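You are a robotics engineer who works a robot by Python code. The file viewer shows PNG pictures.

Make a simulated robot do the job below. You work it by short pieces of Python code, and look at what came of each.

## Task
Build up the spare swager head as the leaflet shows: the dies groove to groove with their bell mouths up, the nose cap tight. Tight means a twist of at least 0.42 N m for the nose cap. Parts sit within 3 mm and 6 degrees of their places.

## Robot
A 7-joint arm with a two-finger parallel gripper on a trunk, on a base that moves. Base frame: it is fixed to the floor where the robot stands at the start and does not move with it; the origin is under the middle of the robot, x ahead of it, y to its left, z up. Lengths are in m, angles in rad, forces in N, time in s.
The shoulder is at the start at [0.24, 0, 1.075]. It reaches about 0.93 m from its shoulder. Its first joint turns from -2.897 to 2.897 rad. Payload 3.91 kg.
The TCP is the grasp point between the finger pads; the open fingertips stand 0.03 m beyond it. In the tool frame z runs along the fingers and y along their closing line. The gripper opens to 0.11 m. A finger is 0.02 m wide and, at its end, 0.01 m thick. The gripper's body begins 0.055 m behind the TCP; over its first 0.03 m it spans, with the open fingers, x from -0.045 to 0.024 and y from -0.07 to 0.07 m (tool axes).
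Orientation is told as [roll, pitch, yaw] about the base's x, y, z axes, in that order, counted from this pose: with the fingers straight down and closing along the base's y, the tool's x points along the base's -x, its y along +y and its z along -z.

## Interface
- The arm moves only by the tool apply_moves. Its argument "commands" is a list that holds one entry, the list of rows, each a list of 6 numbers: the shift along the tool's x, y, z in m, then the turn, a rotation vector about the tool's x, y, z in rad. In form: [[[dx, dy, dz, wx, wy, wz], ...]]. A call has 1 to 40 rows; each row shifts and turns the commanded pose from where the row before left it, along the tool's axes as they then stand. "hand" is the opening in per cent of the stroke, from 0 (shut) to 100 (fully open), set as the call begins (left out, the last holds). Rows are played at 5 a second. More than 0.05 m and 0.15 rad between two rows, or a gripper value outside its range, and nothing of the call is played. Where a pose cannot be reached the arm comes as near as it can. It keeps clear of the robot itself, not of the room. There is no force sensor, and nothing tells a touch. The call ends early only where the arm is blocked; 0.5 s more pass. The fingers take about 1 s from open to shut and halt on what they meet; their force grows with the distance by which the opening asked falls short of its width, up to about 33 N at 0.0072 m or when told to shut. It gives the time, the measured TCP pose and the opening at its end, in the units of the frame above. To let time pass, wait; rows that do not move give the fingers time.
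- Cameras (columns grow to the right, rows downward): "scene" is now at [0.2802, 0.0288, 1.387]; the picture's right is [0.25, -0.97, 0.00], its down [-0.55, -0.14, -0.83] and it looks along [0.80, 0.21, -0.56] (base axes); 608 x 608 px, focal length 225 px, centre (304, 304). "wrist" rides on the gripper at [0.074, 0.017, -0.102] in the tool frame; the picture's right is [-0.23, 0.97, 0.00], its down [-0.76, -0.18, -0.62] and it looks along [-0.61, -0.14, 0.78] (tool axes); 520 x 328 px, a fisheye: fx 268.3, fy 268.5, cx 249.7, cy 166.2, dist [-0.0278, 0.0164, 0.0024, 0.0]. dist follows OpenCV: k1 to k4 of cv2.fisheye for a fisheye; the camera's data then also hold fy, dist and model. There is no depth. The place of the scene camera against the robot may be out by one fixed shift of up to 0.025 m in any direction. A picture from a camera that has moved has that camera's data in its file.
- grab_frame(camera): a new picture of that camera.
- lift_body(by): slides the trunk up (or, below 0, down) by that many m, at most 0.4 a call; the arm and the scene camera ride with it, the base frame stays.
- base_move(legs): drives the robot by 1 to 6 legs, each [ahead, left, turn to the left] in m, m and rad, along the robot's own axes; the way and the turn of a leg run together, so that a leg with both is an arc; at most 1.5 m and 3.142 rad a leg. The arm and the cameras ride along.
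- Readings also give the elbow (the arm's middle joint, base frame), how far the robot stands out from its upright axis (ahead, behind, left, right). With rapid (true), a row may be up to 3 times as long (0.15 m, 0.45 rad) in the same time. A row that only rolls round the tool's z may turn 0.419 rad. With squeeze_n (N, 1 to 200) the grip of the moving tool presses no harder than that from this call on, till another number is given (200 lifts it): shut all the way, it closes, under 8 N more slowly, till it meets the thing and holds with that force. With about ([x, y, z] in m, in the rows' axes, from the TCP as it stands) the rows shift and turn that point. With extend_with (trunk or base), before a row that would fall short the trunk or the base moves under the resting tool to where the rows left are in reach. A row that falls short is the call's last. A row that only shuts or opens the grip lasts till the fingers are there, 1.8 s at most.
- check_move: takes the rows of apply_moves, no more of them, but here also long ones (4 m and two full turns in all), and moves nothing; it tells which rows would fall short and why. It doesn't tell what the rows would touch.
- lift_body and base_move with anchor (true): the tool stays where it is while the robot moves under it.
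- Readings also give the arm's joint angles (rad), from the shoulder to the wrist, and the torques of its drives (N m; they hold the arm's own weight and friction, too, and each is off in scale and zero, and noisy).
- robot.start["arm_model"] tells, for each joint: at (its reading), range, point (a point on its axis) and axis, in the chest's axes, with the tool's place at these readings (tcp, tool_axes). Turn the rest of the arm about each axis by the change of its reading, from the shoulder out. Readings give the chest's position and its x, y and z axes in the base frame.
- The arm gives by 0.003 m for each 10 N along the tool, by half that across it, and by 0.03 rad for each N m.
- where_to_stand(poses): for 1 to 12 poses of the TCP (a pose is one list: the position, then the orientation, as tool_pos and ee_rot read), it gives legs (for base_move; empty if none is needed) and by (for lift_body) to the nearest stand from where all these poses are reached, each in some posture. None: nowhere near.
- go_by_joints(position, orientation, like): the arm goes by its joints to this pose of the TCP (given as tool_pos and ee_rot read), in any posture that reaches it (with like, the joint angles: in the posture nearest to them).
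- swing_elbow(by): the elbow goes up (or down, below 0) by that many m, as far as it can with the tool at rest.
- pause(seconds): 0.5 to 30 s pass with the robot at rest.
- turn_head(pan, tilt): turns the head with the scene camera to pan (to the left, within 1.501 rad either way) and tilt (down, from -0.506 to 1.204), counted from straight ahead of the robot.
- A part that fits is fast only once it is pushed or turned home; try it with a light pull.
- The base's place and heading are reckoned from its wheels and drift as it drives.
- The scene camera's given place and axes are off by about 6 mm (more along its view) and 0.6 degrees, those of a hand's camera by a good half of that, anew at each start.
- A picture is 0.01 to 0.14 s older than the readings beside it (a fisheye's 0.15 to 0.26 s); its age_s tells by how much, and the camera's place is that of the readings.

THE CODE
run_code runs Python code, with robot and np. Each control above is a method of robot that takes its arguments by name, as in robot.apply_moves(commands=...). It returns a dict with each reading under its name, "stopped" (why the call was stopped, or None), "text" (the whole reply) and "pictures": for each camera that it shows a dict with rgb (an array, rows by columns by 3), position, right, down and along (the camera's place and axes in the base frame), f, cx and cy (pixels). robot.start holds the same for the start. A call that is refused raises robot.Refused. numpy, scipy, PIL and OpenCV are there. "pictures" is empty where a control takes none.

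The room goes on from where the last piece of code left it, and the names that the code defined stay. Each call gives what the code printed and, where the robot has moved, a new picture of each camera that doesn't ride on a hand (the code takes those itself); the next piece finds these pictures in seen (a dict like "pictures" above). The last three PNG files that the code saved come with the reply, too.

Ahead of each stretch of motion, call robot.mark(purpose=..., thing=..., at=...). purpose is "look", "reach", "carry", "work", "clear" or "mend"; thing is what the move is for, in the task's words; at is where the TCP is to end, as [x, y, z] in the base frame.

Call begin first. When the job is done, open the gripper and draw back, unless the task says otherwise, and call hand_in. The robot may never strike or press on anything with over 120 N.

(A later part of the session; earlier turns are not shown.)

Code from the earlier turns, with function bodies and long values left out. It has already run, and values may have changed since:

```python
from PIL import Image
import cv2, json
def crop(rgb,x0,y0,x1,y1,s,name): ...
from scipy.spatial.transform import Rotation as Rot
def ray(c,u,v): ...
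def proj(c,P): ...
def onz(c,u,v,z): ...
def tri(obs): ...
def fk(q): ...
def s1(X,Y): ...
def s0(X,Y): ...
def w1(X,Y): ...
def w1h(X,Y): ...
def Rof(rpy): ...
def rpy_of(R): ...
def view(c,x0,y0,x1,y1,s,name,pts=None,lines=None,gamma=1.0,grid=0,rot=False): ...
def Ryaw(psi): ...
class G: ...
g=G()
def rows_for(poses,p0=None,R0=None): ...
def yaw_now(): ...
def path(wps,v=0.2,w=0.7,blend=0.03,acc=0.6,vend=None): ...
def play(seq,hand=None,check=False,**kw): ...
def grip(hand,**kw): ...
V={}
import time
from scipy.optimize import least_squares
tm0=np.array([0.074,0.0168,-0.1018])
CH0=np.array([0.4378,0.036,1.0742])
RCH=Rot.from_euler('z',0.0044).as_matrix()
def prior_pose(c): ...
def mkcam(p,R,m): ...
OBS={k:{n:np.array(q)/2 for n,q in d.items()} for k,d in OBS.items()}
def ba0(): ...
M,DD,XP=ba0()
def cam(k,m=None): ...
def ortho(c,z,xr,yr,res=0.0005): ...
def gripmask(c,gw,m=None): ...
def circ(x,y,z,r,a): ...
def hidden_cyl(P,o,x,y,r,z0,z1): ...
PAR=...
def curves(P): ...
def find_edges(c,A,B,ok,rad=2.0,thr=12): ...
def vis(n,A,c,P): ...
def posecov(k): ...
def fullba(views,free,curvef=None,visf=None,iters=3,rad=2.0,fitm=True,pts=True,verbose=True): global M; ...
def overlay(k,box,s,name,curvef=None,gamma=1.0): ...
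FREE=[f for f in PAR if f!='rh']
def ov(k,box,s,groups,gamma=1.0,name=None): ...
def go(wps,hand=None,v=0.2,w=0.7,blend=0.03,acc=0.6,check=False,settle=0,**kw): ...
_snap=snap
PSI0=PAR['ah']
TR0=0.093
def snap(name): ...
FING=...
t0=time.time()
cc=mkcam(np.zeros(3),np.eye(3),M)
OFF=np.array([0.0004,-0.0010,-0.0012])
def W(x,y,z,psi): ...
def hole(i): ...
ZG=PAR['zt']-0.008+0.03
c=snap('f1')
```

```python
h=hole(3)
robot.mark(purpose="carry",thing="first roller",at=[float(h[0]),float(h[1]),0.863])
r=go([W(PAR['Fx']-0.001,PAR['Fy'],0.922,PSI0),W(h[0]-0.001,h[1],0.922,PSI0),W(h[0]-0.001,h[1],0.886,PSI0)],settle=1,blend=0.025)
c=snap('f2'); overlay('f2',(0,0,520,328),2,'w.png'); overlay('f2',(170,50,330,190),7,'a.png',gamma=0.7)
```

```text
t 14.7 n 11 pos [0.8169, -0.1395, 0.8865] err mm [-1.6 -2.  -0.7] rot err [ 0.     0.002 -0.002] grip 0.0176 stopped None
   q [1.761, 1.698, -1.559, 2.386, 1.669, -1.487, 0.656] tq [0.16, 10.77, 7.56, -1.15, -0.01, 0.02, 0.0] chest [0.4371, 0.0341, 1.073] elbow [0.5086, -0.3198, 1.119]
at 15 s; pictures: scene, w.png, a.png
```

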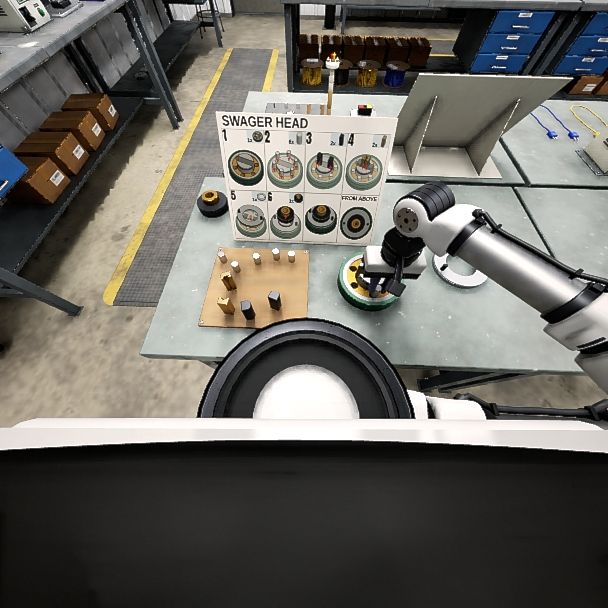

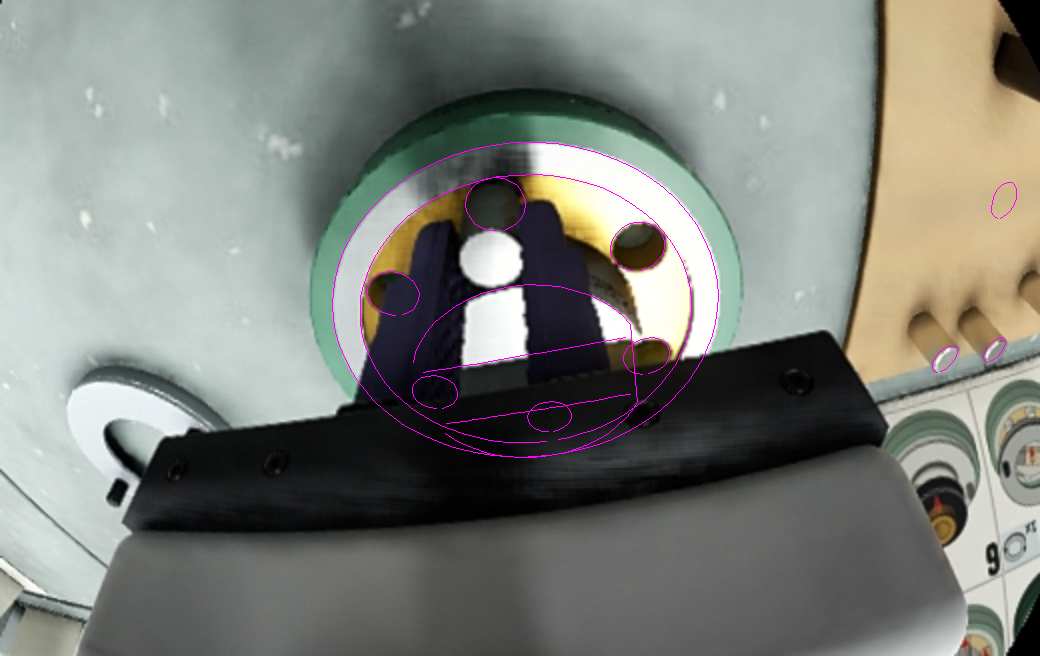

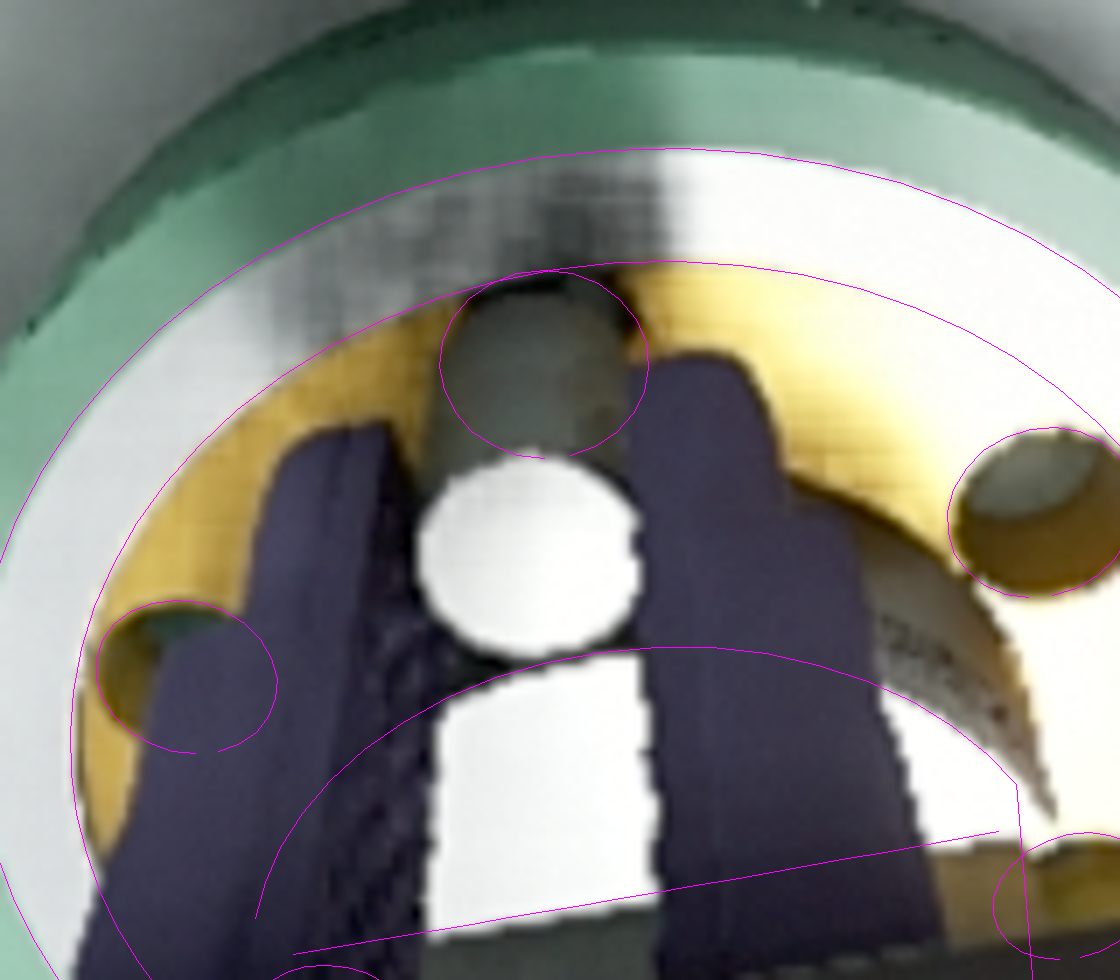

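```python
def headcurves(P): return {n:v for n,v in curves(P).items() if n[0]!='r' or n in('ri','ro')}
def register(k,skip=(),curvef=None,visf=None,iters=4,rad=2.5,sig=0.0015,verbose=True):
    C=(curvef or headcurves)(PAR); visf=visf or vis
    for it in range(iters):
        c=cam(k); c['mask']=gripmask(c,V[k]['gw'])
        if 'xmask' in V[k]: c['mask']|=V[k]['xmask']
        E={}
        for n,(A,B) in C.items():
            if n in skip: continue
            i,q,nn=find_edges(c,A,B,visf(n,A,c,PAR),rad if it<2 else 1.5)
            if len(i)>=4: E[n]=(A[i],q[i],nn[i])
        def res(d,rep=False):
            c=mkcam(V[k]['p0']+d[:3],Rot.from_rotvec(d[3:]).as_matrix()@V[k]['R0'],M); out=[d[:3]/sig,d[3:]/0.0012]; rp={}
            for n,(A,q,nn) in E.items():
                e=((proj(c,A)-q)*nn).sum(1); rp[n]=(len(e),round(float(np.median(np.abs(e))),2)); e=e/0.35; out.append(np.sign(e)*np.sqrt(np.log1p(e*e))*0.6)
            if rep: print(rp)
            return np.concatenate(out)
        s=least_squares(res,DD[k],x_scale=1e-3); DD[k]=s.x
    if verbose: res(s.x,True); print('d',s.x*1000)
    return toolpose(k)
def toolpose(k): d=DD[k]; return V[k]['p0']+d[:3],Rot.from_rotvec(d[3:]).as_matrix()@V[k]['R0']
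def toolcam(k): c=mkcam(np.zeros(3),np.eye(3),M); c['rgb']=V[k]['rgb']; return c
def inhand_roller(k,ztop=0.0218):
    c=toolcam(k); x=np.array([-0.001,0.0]); a=np.linspace(0,2*np.pi,48,endpoint=False); keep=(np.abs(np.sin(a))<0.8)|(np.sin(a)<0)
    for it in range(4):
        i,q,nn=find_edges(c,circ(*x,ztop,0.009,a),circ(*x,ztop,0.009,a+1e-3),keep,4 if it<2 else 2)
        def res(y): return np.r_[((proj(c,circ(y[0],y[1],ztop,y[2],a[i]))-q[i])*nn[i]).sum(1)/0.4,(y[2]-0.009)/0.0003]
        s=least_squares(res,np.r_[x,0.009],loss='cauchy',x_scale=1e-3); x=s.x[:2]
    print('in hand',s.x*1000,len(i)); return np.r_[x,ztop]
def hold_mask(k,P):
    mk=np.zeros((328,520),np.uint8); cv2.fillConvexPoly(mk,cv2.convexHull(np.round(proj(toolcam(k),P)).astype(np.int32)),1)
    V[k]['xmask']=cv2.dilate(mk,np.ones((5,5),np.uint8))>0
def roller_check(k,i,skip=(),ztop=0.0218):
    t=inhand_roller(k,ztop); a=np.linspace(0,2*np.pi,40); top=circ(*t,0.009,a); bot=circ(t[0],t[1],t[2]+0.0307,0.009,a)
    hold_mask(k,np.vstack([top,bot])); p,R=register(k,skip)
    b=p+R@(t+[0,0,0.0307]); print('tool-cmd mm',(p-V[k]['cp'])*1000,'roller bottom',b,'hole - roller mm',(hole(i)-b[:2])*1000)
    C=headcurves(PAR)
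    ov(k,(150,45,350,195),6,[[A for A,B in C.values()],[top@R.T+p,bot@R.T+p]],0.7,'a.png')
    return hole(i)-b[:2],b
inhand_roller('f1')
dxy,b=roller_check('f2',3)
```

```text
in hand [-1.16   -0.4068  8.8679] 39
in hand [-1.2252 -0.3738  8.8467] 39
{'ro': (35, 0.13), 'ri': (14, 0.3), 'h2': (24, 0.11), 'h3': (5, 0.55)}
d [-0.032  -0.7172 -0.6765  0.0774  0.0036  0.0045]
tool-cmd mm [-0.9358 -1.5658 -0.4603] roller bottom [ 0.8187 -0.1395  0.8342] hole - roller mm [1.199 0.938]
at 15 s; pictures: a.png
```

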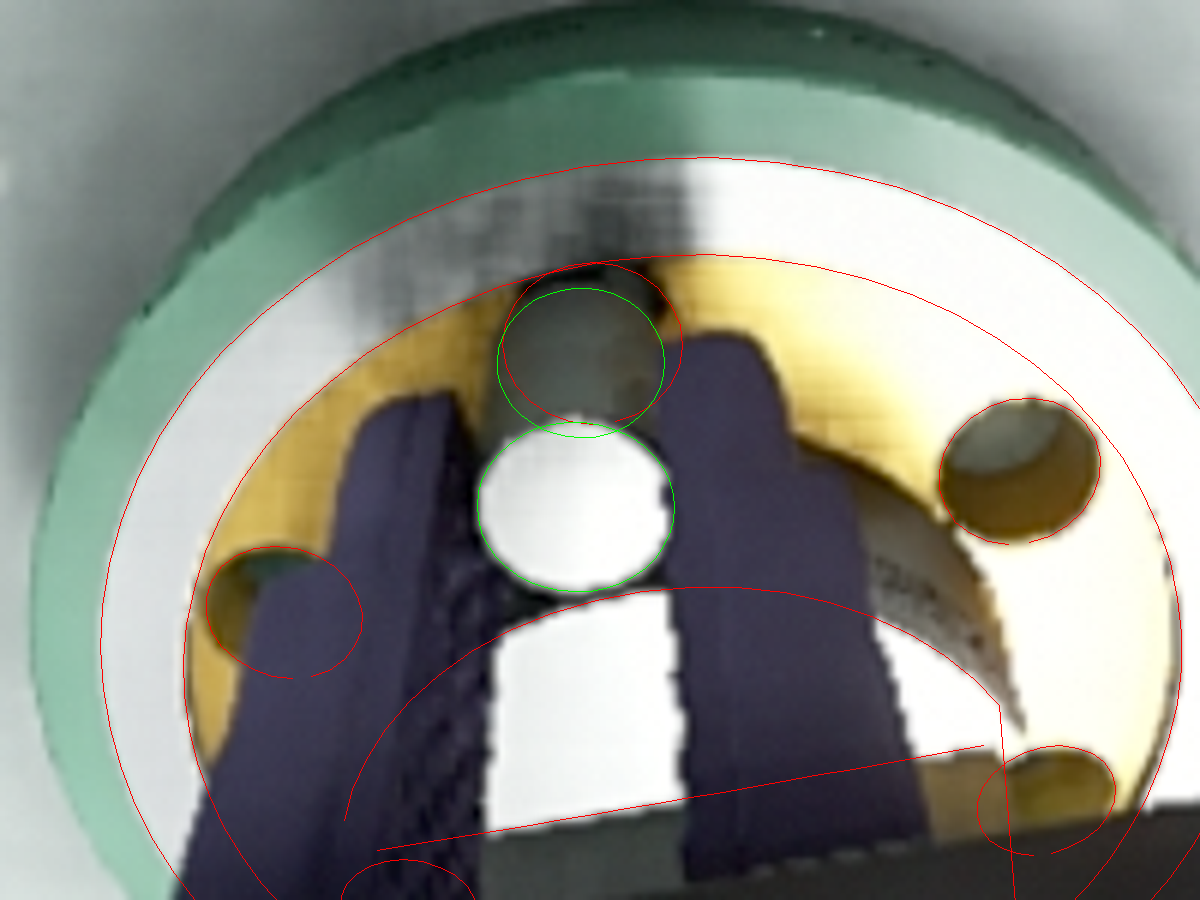

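```python
q=g.p+np.r_[dxy,0]
r=go([(q[0],q[1],q[2]-0.003,PSI0),(q[0],q[1],q[2]-0.011,PSI0)],v=0.03,blend=0.002,settle=1)
c=snap('f3'); dxy,b=roller_check('f3',3)
```

```text
t 15.6 n 4 pos [0.8213, -0.138, 0.8754] err mm [ 1.6 -1.4 -0.8] rot err [ 0.     0.002 -0.002] grip 0.0176 stopped None
   q [1.751, 1.684, -1.59, 2.384, 1.637, -1.477, 0.665] tq [-0.39, 11.8, 7.8, -1.12, -0.03, 0.07, 0.07] chest [0.4371, 0.0341, 1.073] elbow [0.5103, -0.322, 1.1157]
in hand [-1.2489 -0.3953  8.8156] 39
{'ro': (35, 0.14), 'ri': (14, 0.24), 'h2': (22, 0.18)}
d [-1.3101 -0.6101  1.989   0.0751  0.0251 -0.0927]
tool-cmd mm [-0.5062 -1.2256  1.8778] roller bottom [ 0.8203 -0.1382  0.8256] hole - roller mm [-0.4637 -0.3346]
at 16 s; pictures: scene, a.png
```

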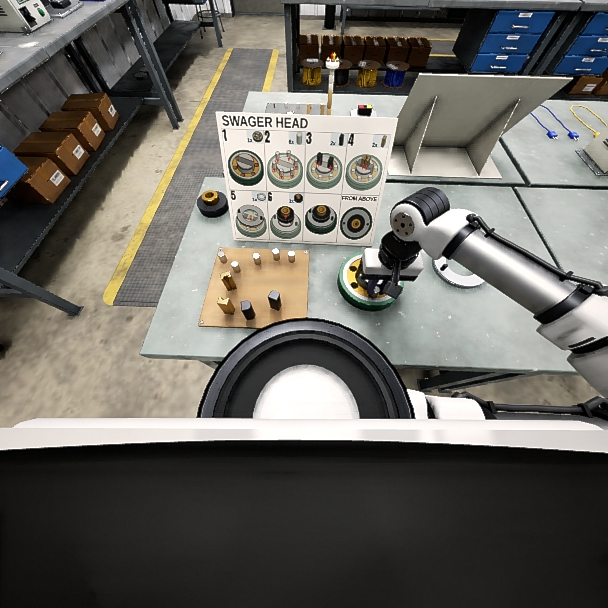

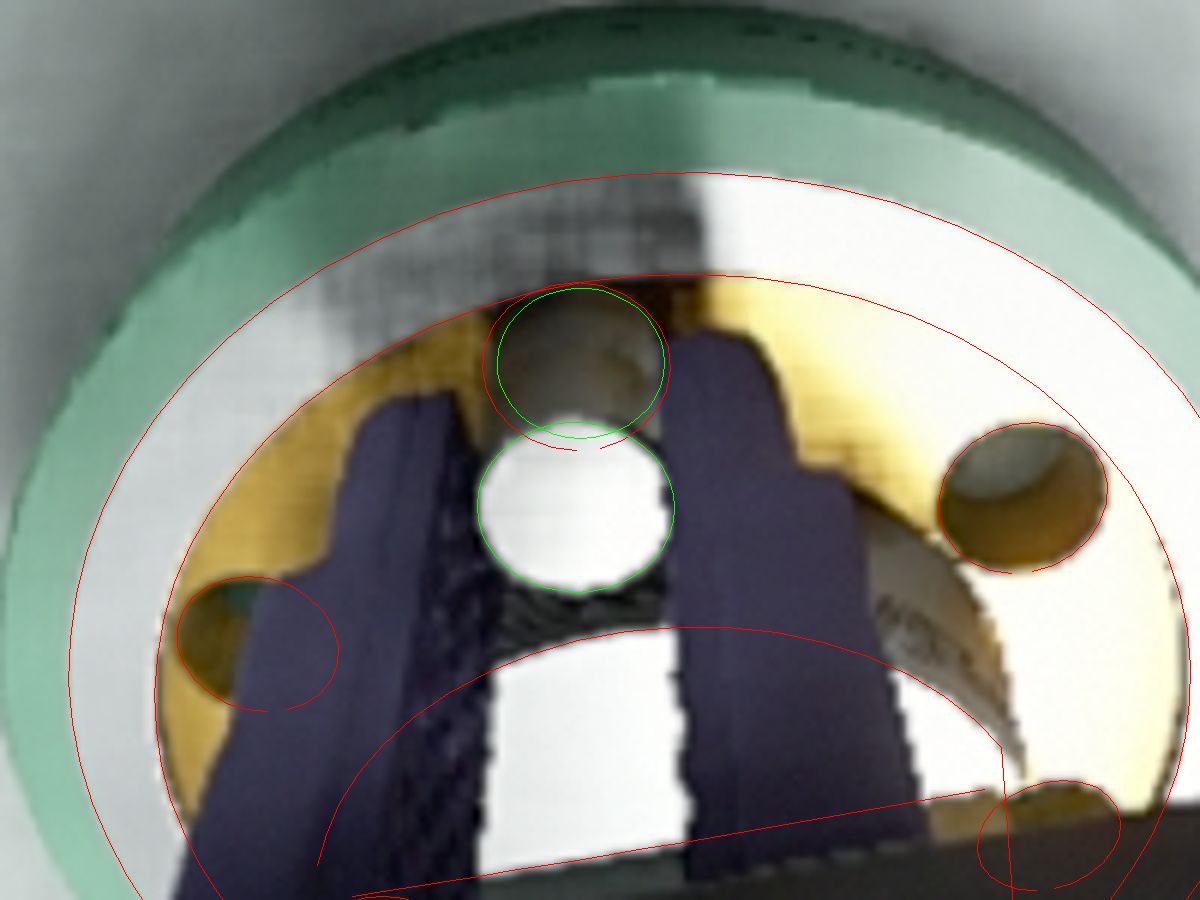

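```python
r=go([(g.p[0]-0.0003,g.p[1],0.8638,PSI0)],v=0.04)
robot.mark(purpose="clear",thing="first roller",at=[float(g.p[0]),float(g.p[1]),0.905])
r=grip(29)
c=snap('f4'); overlay('f4',(150,45,350,195),6,'a.png',gamma=0.7,curvef=headcurves)
```

```text
t 16.4 n 2 pos [0.8203, -0.1367, 0.8639] err mm [ 0.9 -0.1  0.1] rot err [-0.002  0.002 -0.002] grip 0.0176 stopped None
   q [1.745, 1.67, -1.623, 2.386, 1.6, -1.466, 0.67] tq [-1.0, 11.18, 7.75, -0.24, 0.17, 0.39, 0.03] chest [0.437, 0.034, 1.0731] elbow [0.5124, -0.3231, 1.1068]
t 17.2 n 1 pos [0.8208, -0.1371, 0.8638] err mm [ 1.4 -0.5  0. ] rot err [-0.005 -0.002  0.   ] grip 0.0303 stopped None
   q [1.745, 1.67, -1.623, 2.386, 1.595, -1.463, 0.67] tq [0.85, 11.16, 6.43, 1.57, 1.09, -0.63, 0.06] chest [0.4373, 0.0341, 1.073] elbow [0.514, -0.3232, 1.103]
at 17 s; pictures: scene, a.png
```

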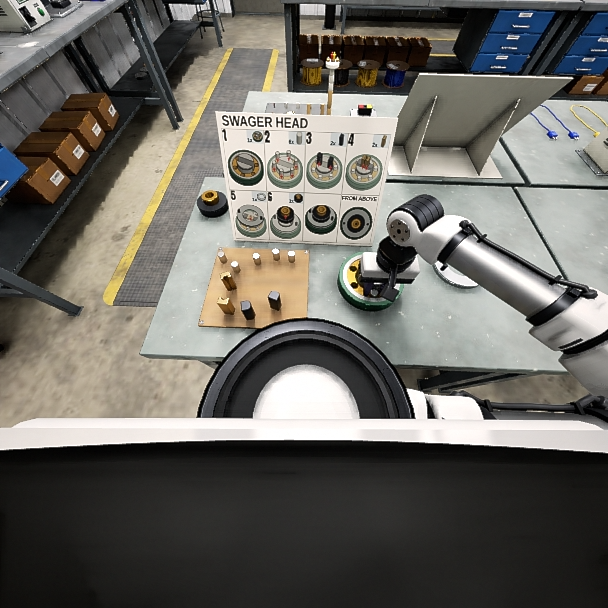

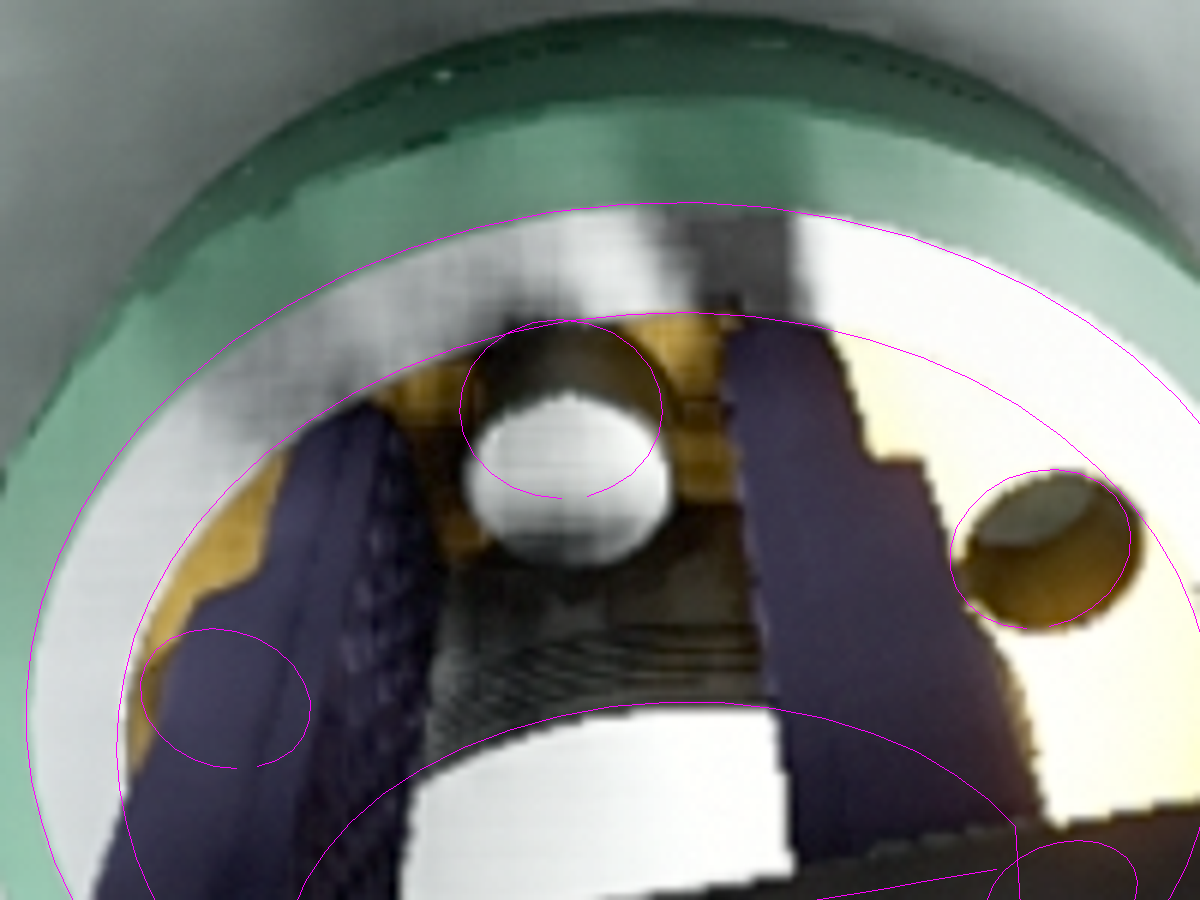

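```python
p,R=register('f4',skip=('h3',)); print(p,p-g.p,V['f4']['p0'],rpy_of(R))
cc=toolcam('f4')
# where the seen fingertip corners lie along z if their y is the read half opening
for gw,uv,s in((0.11,(154.6,126.8),-1),(0.11,(166.3,151.6),-1),(0.11,(339.6,88.8),1),(0.11,(341.5,118.1),1),(0.0661,FING[4][1],-1),(0.0661,FING[5][1],-1),(0.0318,FING[7][1],-1),(0.0318,FING[8][1],-1)):
    d=ray(cc,*uv); o=cc['position']; print(gw,o+d*(s*gw/2-o[1])/d[1])
Image.fromarray(np.hstack([np.array(view(V[k],185,85,305,145,5,None,gamma=0.6)) for k in('f0','f4')])).save('a.png')
```

```text
{'ro': (29, 0.09), 'ri': (4, 0.75), 'h2': (12, 0.16), 'sp': (5, 0.28)}
d [-0.0443 -1.2515 -1.4152  0.174  -0.1583 -0.1828]
[ 0.8209 -0.138   0.8632] [ 0.0016 -0.0014 -0.0006] [ 0.821  -0.1368  0.8646] [-0.0043 -0.0031 -0.0292]
0.11 [ 0.0094 -0.055   0.0305]
0.11 [-0.0096 -0.055   0.0306]
0.11 [0.0095 0.055  0.03  ]
0.11 [-0.0094  0.055   0.03  ]
0.0661 [ 0.0098 -0.0331  0.0294]
0.0661 [-0.009  -0.0331  0.0299]
0.0318 [ 0.0109 -0.0159  0.027 ]
0.0318 [-0.0082 -0.0159  0.0289]
at 17 s; pictures: a.png
```

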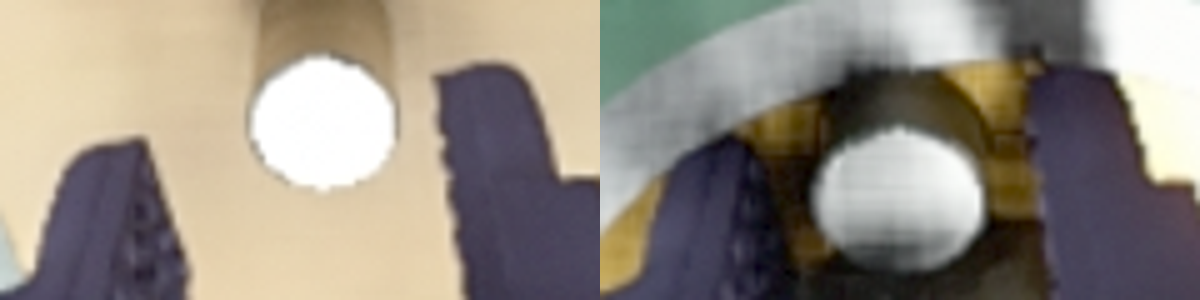

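```python
print(V['f1']['p0'],V['f1']['cp'])
def pick_roller(n,i,psi,label,via=None):
    t=PAR['ah']+i*np.pi/3; off=0.001*np.array([np.cos(t),np.sin(t)])
    xy=np.array([PAR[n+'x'],PAR[n+'y']])+off; zg=PAR['zt']-0.0068+0.03
    robot.mark(purpose="reach",thing=label,at=[float(xy[0]),float(xy[1]),float(zg)])
    go([(g.p[0],g.p[1],0.922,g.psi),W(*xy,0.918,psi),W(*xy,zg,psi)],blend=0.022,w=0.7)
    r=grip(0,squeeze_n=18); c=snap(n+'g')
    print('grasp est',c['p0'],c['p0']-g.p)
    return off,c['p0'][2]-PAR['zt']+0.0218-(V['f1']['p0'][2]-PAR['zt'])
def carry_roller(n,i,psi,off,label):
    h=hole(i)+off
    robot.mark(purpose="carry",thing=label,at=[float(h[0]),float(h[1]),0.866])
    go([(g.p[0],g.p[1],0.925,g.psi),W(*h,0.925,psi),W(*h,0.886,psi)],blend=0.022,settle=2)
    return snap(n+'p')
off,zt_in=pick_roller('B',0,PSI0,'second roller'); print(zt_in)
inhand_roller('Bg',zt_in)
overlay('Bg',(0,0,520,328),2,'w.png')
```

```text
[0.8506 0.0844 0.8555] [0.85   0.0852 0.8576]
t 20.7 n 15 pos [0.906, 0.2238, 0.8593] err mm [ 0.4 -1.7  0.5] rot err [ 0.     0.002 -0.002] grip 0.032 stopped None
   q [0.576, 1.759, -1.71, 2.121, 1.663, -1.358, 1.555] tq [0.18, 13.41, 8.65, -0.78, 0.11, -0.04, 0.05] chest [0.438, 0.0345, 1.0739] elbow [0.8565, -0.1268, 1.136]
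t 21.9 n 1 pos [0.9059, 0.2237, 0.8594] err mm [ 0.3 -1.8  0.6] rot err [ 0.     0.002 -0.002] grip 0.0177 stopped None
   q [0.576, 1.759, -1.71, 2.121, 1.663, -1.358, 1.555] tq [-0.43, 13.23, 8.38, -1.47, 0.02, -0.1, 0.04] chest [0.438, 0.0346, 1.0739] elbow [0.8565, -0.1268, 1.136]
grasp est [0.9054 0.2243 0.8588] [-0.0002 -0.0012 -0.    ]
0.025071184674997207
in hand [-1.5887 -0.5505  8.9669] 39
at 22 s; pictures: scene, w.png
```

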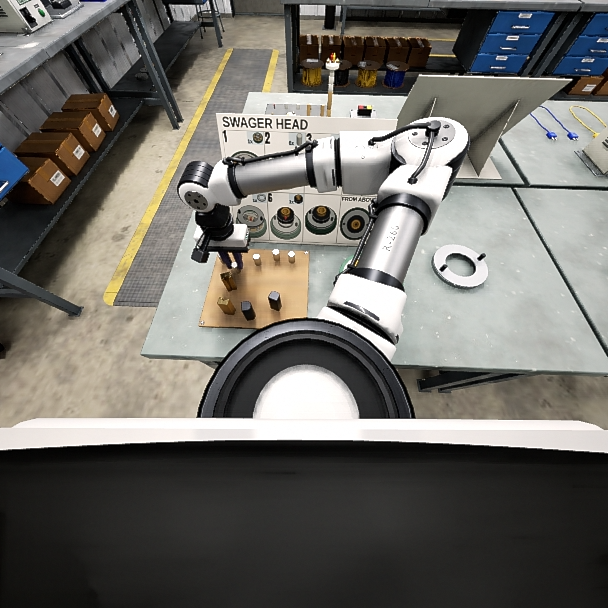

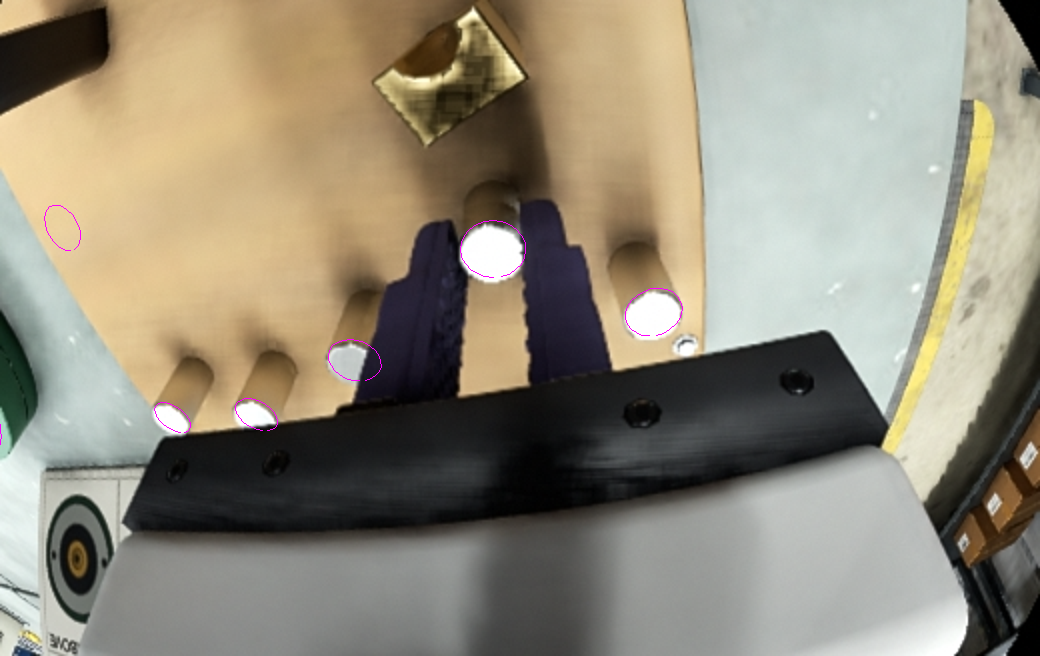

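```python
cc=toolcam('f4')
for uv in ((80+503/8,110+808/8),(80+600/8,110+545/8),(80+240/8,110+835/8),(80+410/8,110+485/8),(80+322/8,110+650/8)):
    d=ray(cc,*uv); o=cc['position']; print(o+d*(-0.055-o[1])/d[1])
def rollcurves(P): return {n:v for n,v in curves(P).items() if n in('rA','rC','rD','rE')}
p,R=register('Bg',curvef=rollcurves); print(p,p-g.p,p[2]-PAR['zt'])
t=inhand_roller('Bg',p[2]-PAR['zt']); print(p+R@t)
a=np.linspace(0,2*np.pi,40)
ov('Bg',(190,70,370,190),7,[[circ(*t,0.009,a)@R.T+p,circ(t[0],t[1],t[2]+0.0307,0.009,a)@R.T+p],[circ(PAR['Ax'],PAR['Ay'],z,0.009,a) for z in(PAR['zt'],PAR['zt']-0.0307)]],0.8,'a.png')
```

```text
[-0.0097 -0.055  -0.0204]
[-0.0094 -0.055   0.0044]
[ 0.0091 -0.055  -0.0396]
[ 0.0091 -0.055  -0.0109]
[ 0.0095 -0.055  -0.0259]
{'rA': (16, 0.1), 'rC': (4, 0.11), 'rE': (9, 0.28)}
d [-1.2347  0.8397 -0.5962 -0.2591  0.042   0.57  ]
[0.9042 0.2251 0.8582] [-0.0015 -0.0004 -0.0006] 0.02376109179677144
in hand [-0.8495 -0.3461  8.8805] 39
[0.905  0.2247 0.8344]
at 22 s; pictures: a.png
```

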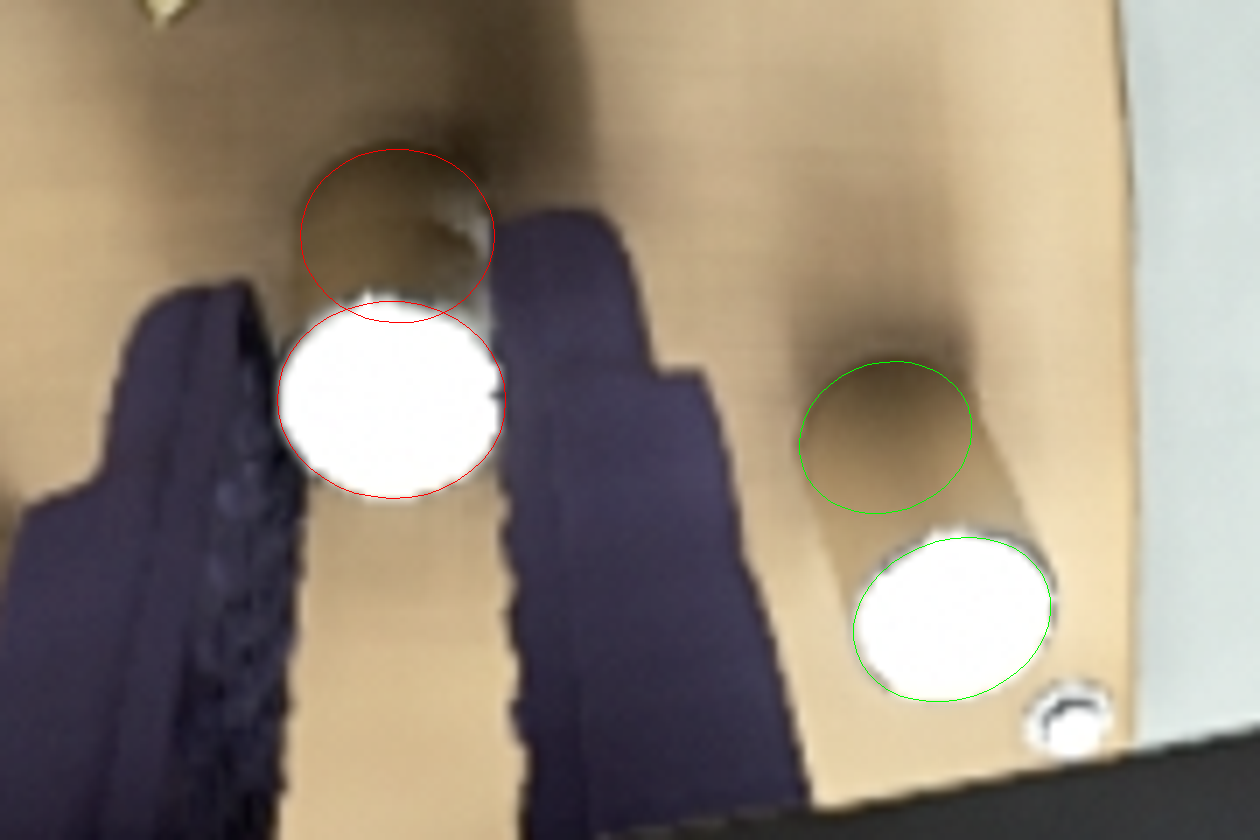

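```python
zt_in=0.0238
c=carry_roller('B',0,PSI0,np.array([-0.0008,0.0003]),'second roller')
dxy,b=roller_check('Bp',0,skip=('h3',),ztop=zt_in)
overlay('Bp',(0,0,520,328),2,'w.png',curvef=headcurves)
```

```text
t 25.2 n 16 pos [0.9248, -0.1413, 0.8859] err mm [ 0.  -1.1 -1.3] rot err [ 0.     0.002 -0.002] grip 0.0177 stopped None
   q [1.473, 1.71, -1.6, 2.08, 1.679, -1.48, 0.634] tq [0.03, 13.34, 8.93, -0.89, -0.01, -0.09, 0.03] chest [0.4391, 0.0362, 1.0718] elbow [0.6107, -0.3164, 1.118]
in hand [-0.7788 -0.3549  8.7909] 39
{'ro': (29, 0.12), 'h1': (14, 0.15), 'h4': (7, 0.26), 'h5': (4, 0.88), 'sp': (15, 0.27), 'sl-1': (14, 0.9), 'sl1': (20, 0.37)}
d [-0.0774 -0.4068 -1.7279 -0.1761 -0.4758 -0.1288]
tool-cmd mm [-0.686  -0.5589 -1.7707] roller bottom [ 0.9248 -0.1412  0.8309] hole - roller mm [ 1.196 -0.309]
at 25 s; pictures: scene, a.png, w.png
```

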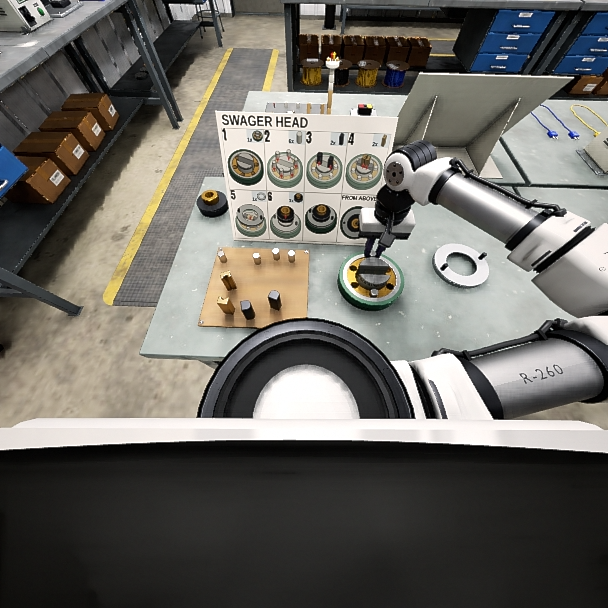

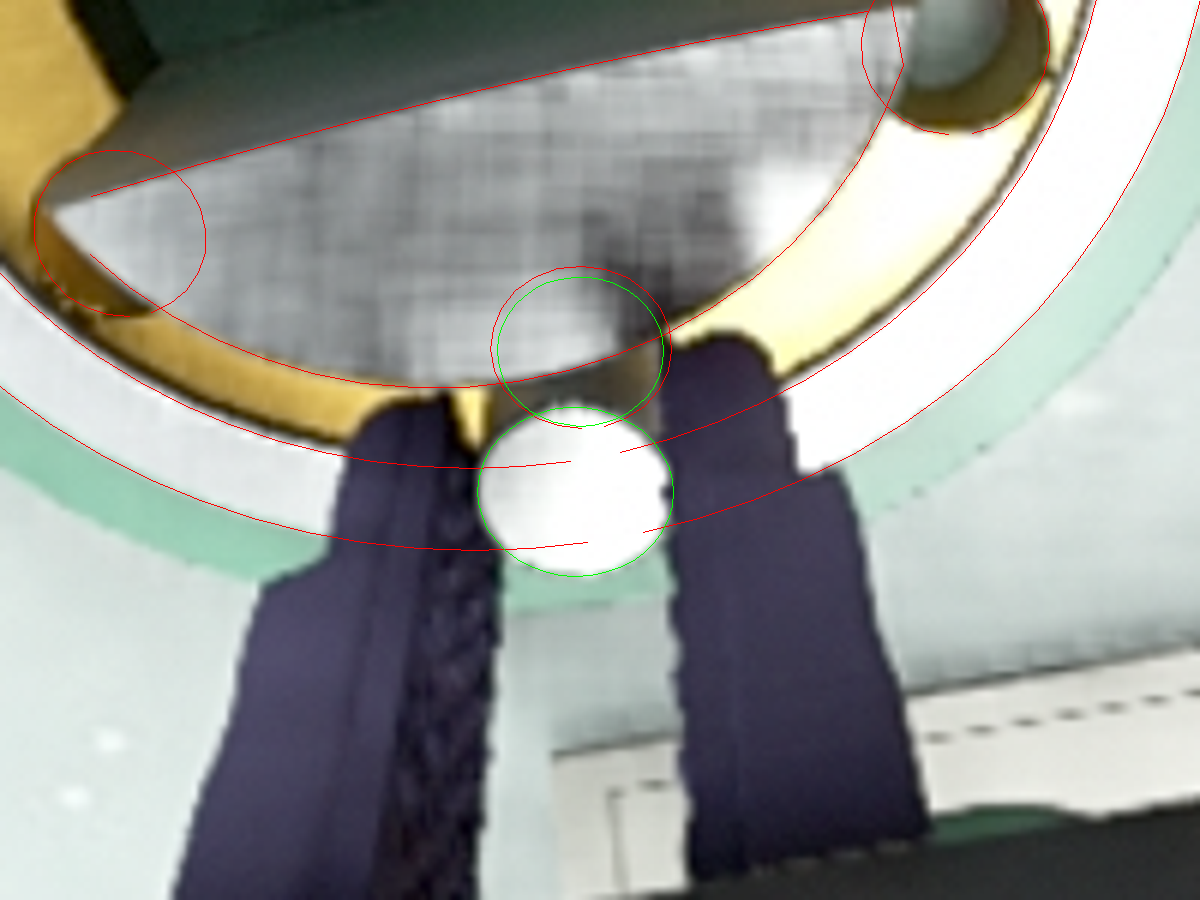

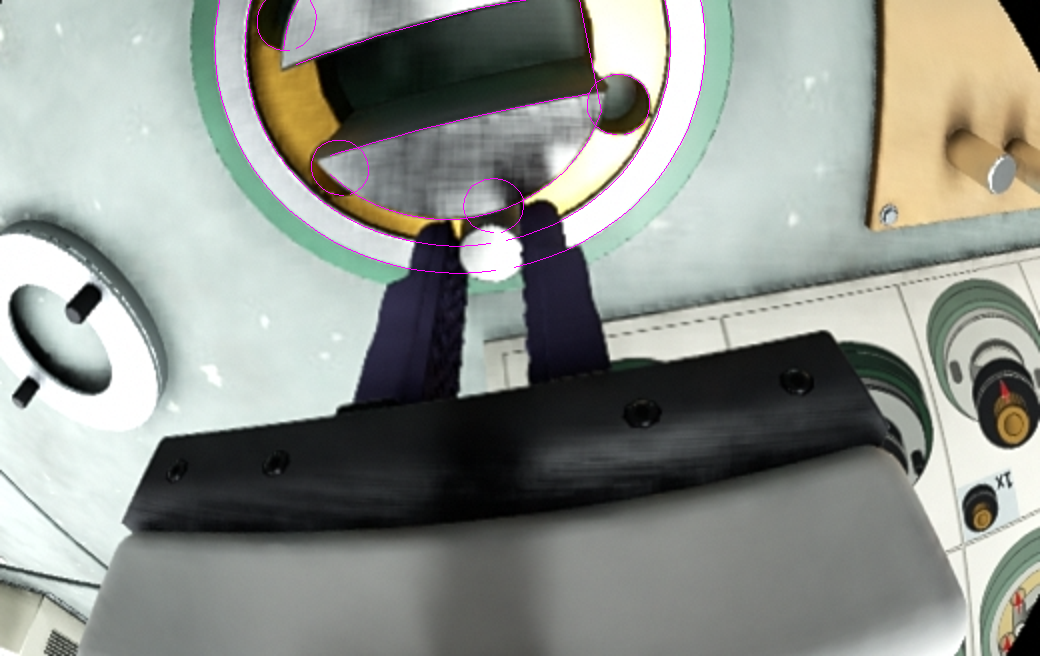

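```python
def insert(dxy,zend,psi=None,v=0.04):
    psi=g.psi if psi is None else psi
    q=g.p+np.r_[dxy,0]; z0=g.p[2]
    n=max(3,int(np.ceil((z0-zend)/(v*0.2))))
    u=np.linspace(0,1,n+1)[1:]; zs=z0-0.0008+(zend-z0+0.0008)*(3*u**2-2*u**3)
    return play([np.array([q[0],q[1],z0-0.0008,psi])]+[np.array([q[0],q[1],z,psi]) for z in zs])
r=insert(dxy,0.8672,v=0.03)
c=snap('Bi'); t=inhand_roller('Bi',zt_in); overlay('Bi',(150,45,350,195),5,'a.png',gamma=0.7,curvef=headcurves)
```

```text
t 26.5 n 5 pos [0.9256, -0.1411, 0.8676] err mm [-0.4 -0.6  0.4] rot err [ 0.     0.002 -0.002] grip 0.0177 stopped None
   q [1.466, 1.682, -1.637, 2.075, 1.637, -1.463, 0.635] tq [-0.55, 12.94, 8.95, -1.08, -0.13, 0.01, 0.02] chest [0.4391, 0.0361, 1.0718] elbow [0.6115, -0.3153, 1.1106]
in hand [-1.4314 -0.3724  8.9143] 25
at 27 s; pictures: scene, a.png
```

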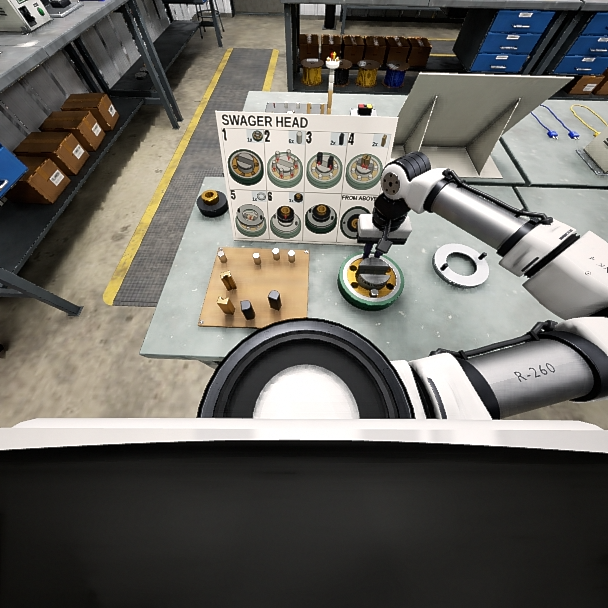

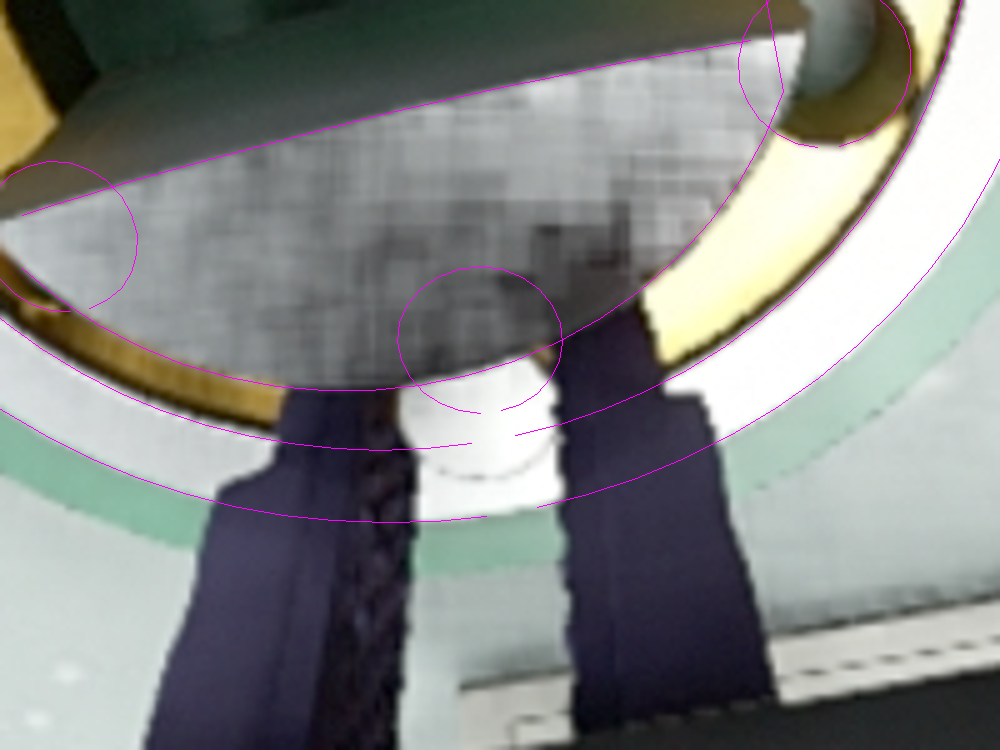

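```python
def release(label,hand=29):
    robot.mark(purpose="clear",thing=label,at=[float(g.p[0]),float(g.p[1]),0.92]); return grip(hand)
release('second roller'); snap('Br')
def grasp_meas(n,others):
    k=n+'g'; p,R=register(k,curvef=lambda P:{m:v for m,v in curves(P).items() if m in ['r'+o for o in others]},sig=0.001)
    z=p[2]-PAR['zt']; t=inhand_roller(k,z); print('tool-cmd',(p-g.p)*1000,'ztop',z,'roller',p+R@t,'model',PAR[n+'x'],PAR[n+'y'])
    a=np.linspace(0,2*np.pi,40)
    ov(k,(0,0,520,240),2,[[circ(*t,0.009,a)@R.T+p,circ(t[0],t[1],t[2]+0.0307,0.009,a)@R.T+p],[circ(PAR[o+'x'],PAR[o+'y'],PAR['zt'],0.009,a) for o in others]],0.8,'w.png')
    return t,-(R@t)[:2]
PSI1=PSI0+np.pi/3
pick_roller('E',4,PSI1,'third roller')
t,off=grasp_meas('E','ACD')
```

```text
t 27.3 n 1 pos [0.9256, -0.141, 0.8676] err mm [-0.4 -0.5  0.4] rot err [ 0.     0.002 -0.002] grip 0.032 stopped None
   q [1.466, 1.682, -1.637, 2.075, 1.637, -1.463, 0.635] tq [-0.25, 13.75, 8.47, -0.99, -0.09, -0.04, 0.03] chest [0.4391, 0.0362, 1.0719] elbow [0.6115, -0.3153, 1.1106]
t 30.6 n 14 pos [0.9428, 0.0723, 0.8597] err mm [ 0.1 -0.8  0.9] rot err [ 0.001  0.    -0.002] grip 0.032 stopped None
   q [0.983, 1.648, -1.644, 2.143, 1.597, -1.468, 0.145] tq [-0.28, 12.35, 7.68, -0.91, -0.1, -0.02, 0.07] chest [0.439, 0.0364, 1.0743] elbow [0.7676, -0.2423, 1.0977]
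t 31.8 n 1 pos [0.9434, 0.0722, 0.8586] err mm [ 0.7 -0.9 -0.2] rot err [ 0.001  0.    -0.002] grip 0.0178 stopped None
   q [0.986, 1.648, -1.644, 2.143, 1.597, -1.468, 0.143] tq [-0.42, 12.58, 8.57, -0.76, -0.04, -0.08, 0.02] chest [0.4392, 0.0363, 1.0743] elbow [0.7669, -0.2389, 1.1016]
grasp est [0.9428 0.0719 0.8589] [ 0.0001 -0.0012  0.    ]
{}
d [0. 0. 0. 0. 0. 0.]
in hand [-2.6335 -1.5148  8.7427] 31
tool-cmd [ 0.0845 -1.1781  0.0112] ztop 0.024411198165983694 roller [0.9454 0.0733 0.8344] model 0.9436160562498742 0.07290895718334406
at 32 s; pictures: scene, w.png
```

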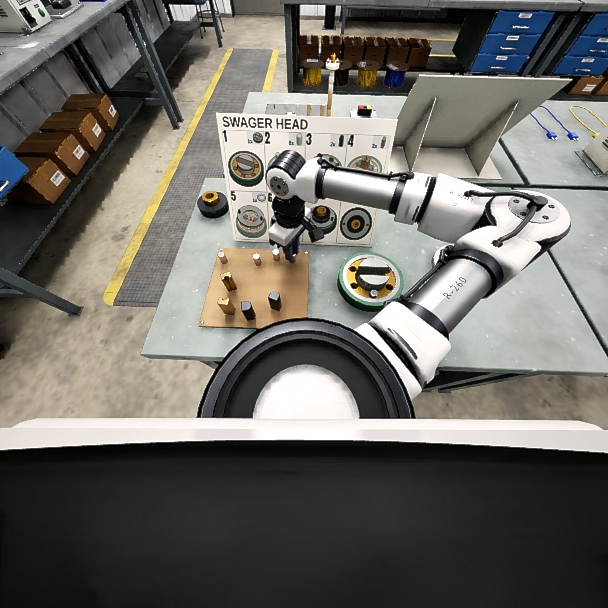

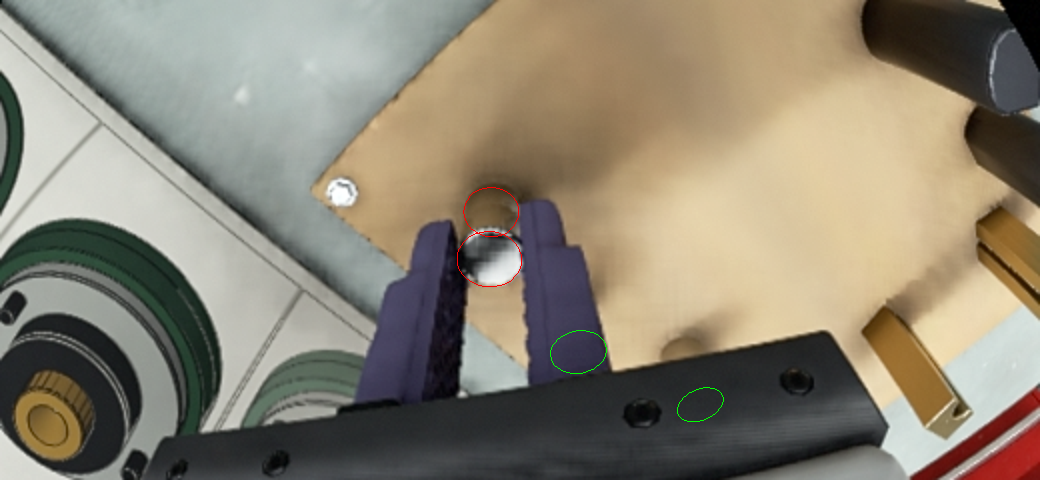

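```python
def inhand_roller(k,ztop=0.0238,x0=-0.001):
    c=toolcam(k); x=x0; y0=-0.00037; a=np.linspace(0,2*np.pi,64,endpoint=False); keep=(np.abs(np.sin(a))<0.8)
    for it in range(3):
        i,q,nn=find_edges(c,circ(x,y0,ztop,0.009,a),circ(x,y0,ztop,0.009,a+1e-3),keep,3.5 if it<1 else 2)
        def res(y): return np.r_[((proj(c,circ(y[0],y0,ztop,y[1],a[i]))-q[i])*nn[i]).sum(1)/0.4,(y[1]-0.0089)/0.0001]
        s=least_squares(res,np.r_[x,0.009],loss='cauchy',x_scale=1e-3); x=s.x[0]
    print('in hand',s.x*1000,len(i),'med',np.median(np.abs(s.fun))*0.4); return np.r_[x,y0,ztop]
def show_inhand(k,t,name='b.png'):
    a=np.linspace(0,2*np.pi,40); c=toolcam(k)
    A=view(c,220,85,275,150,10,None); B=view(c,220,85,275,150,10,None,lines=[proj(c,circ(*t,0.009,a)),proj(c,circ(t[0],t[1],t[2]+0.0307,0.009,a))])
    Image.fromarray(np.hstack([np.array(A),np.array(B)])).save(name)
t=inhand_roller('Eg',0.0240); show_inhand('Eg',t)
view(V['Eg'],0,90,190,250,6,'a.png',rot=True)
```

```text
in hand [-1.7546  8.8858] 31 med 0.3421906823214703
at 32 s; pictures: b.png, a.png
```

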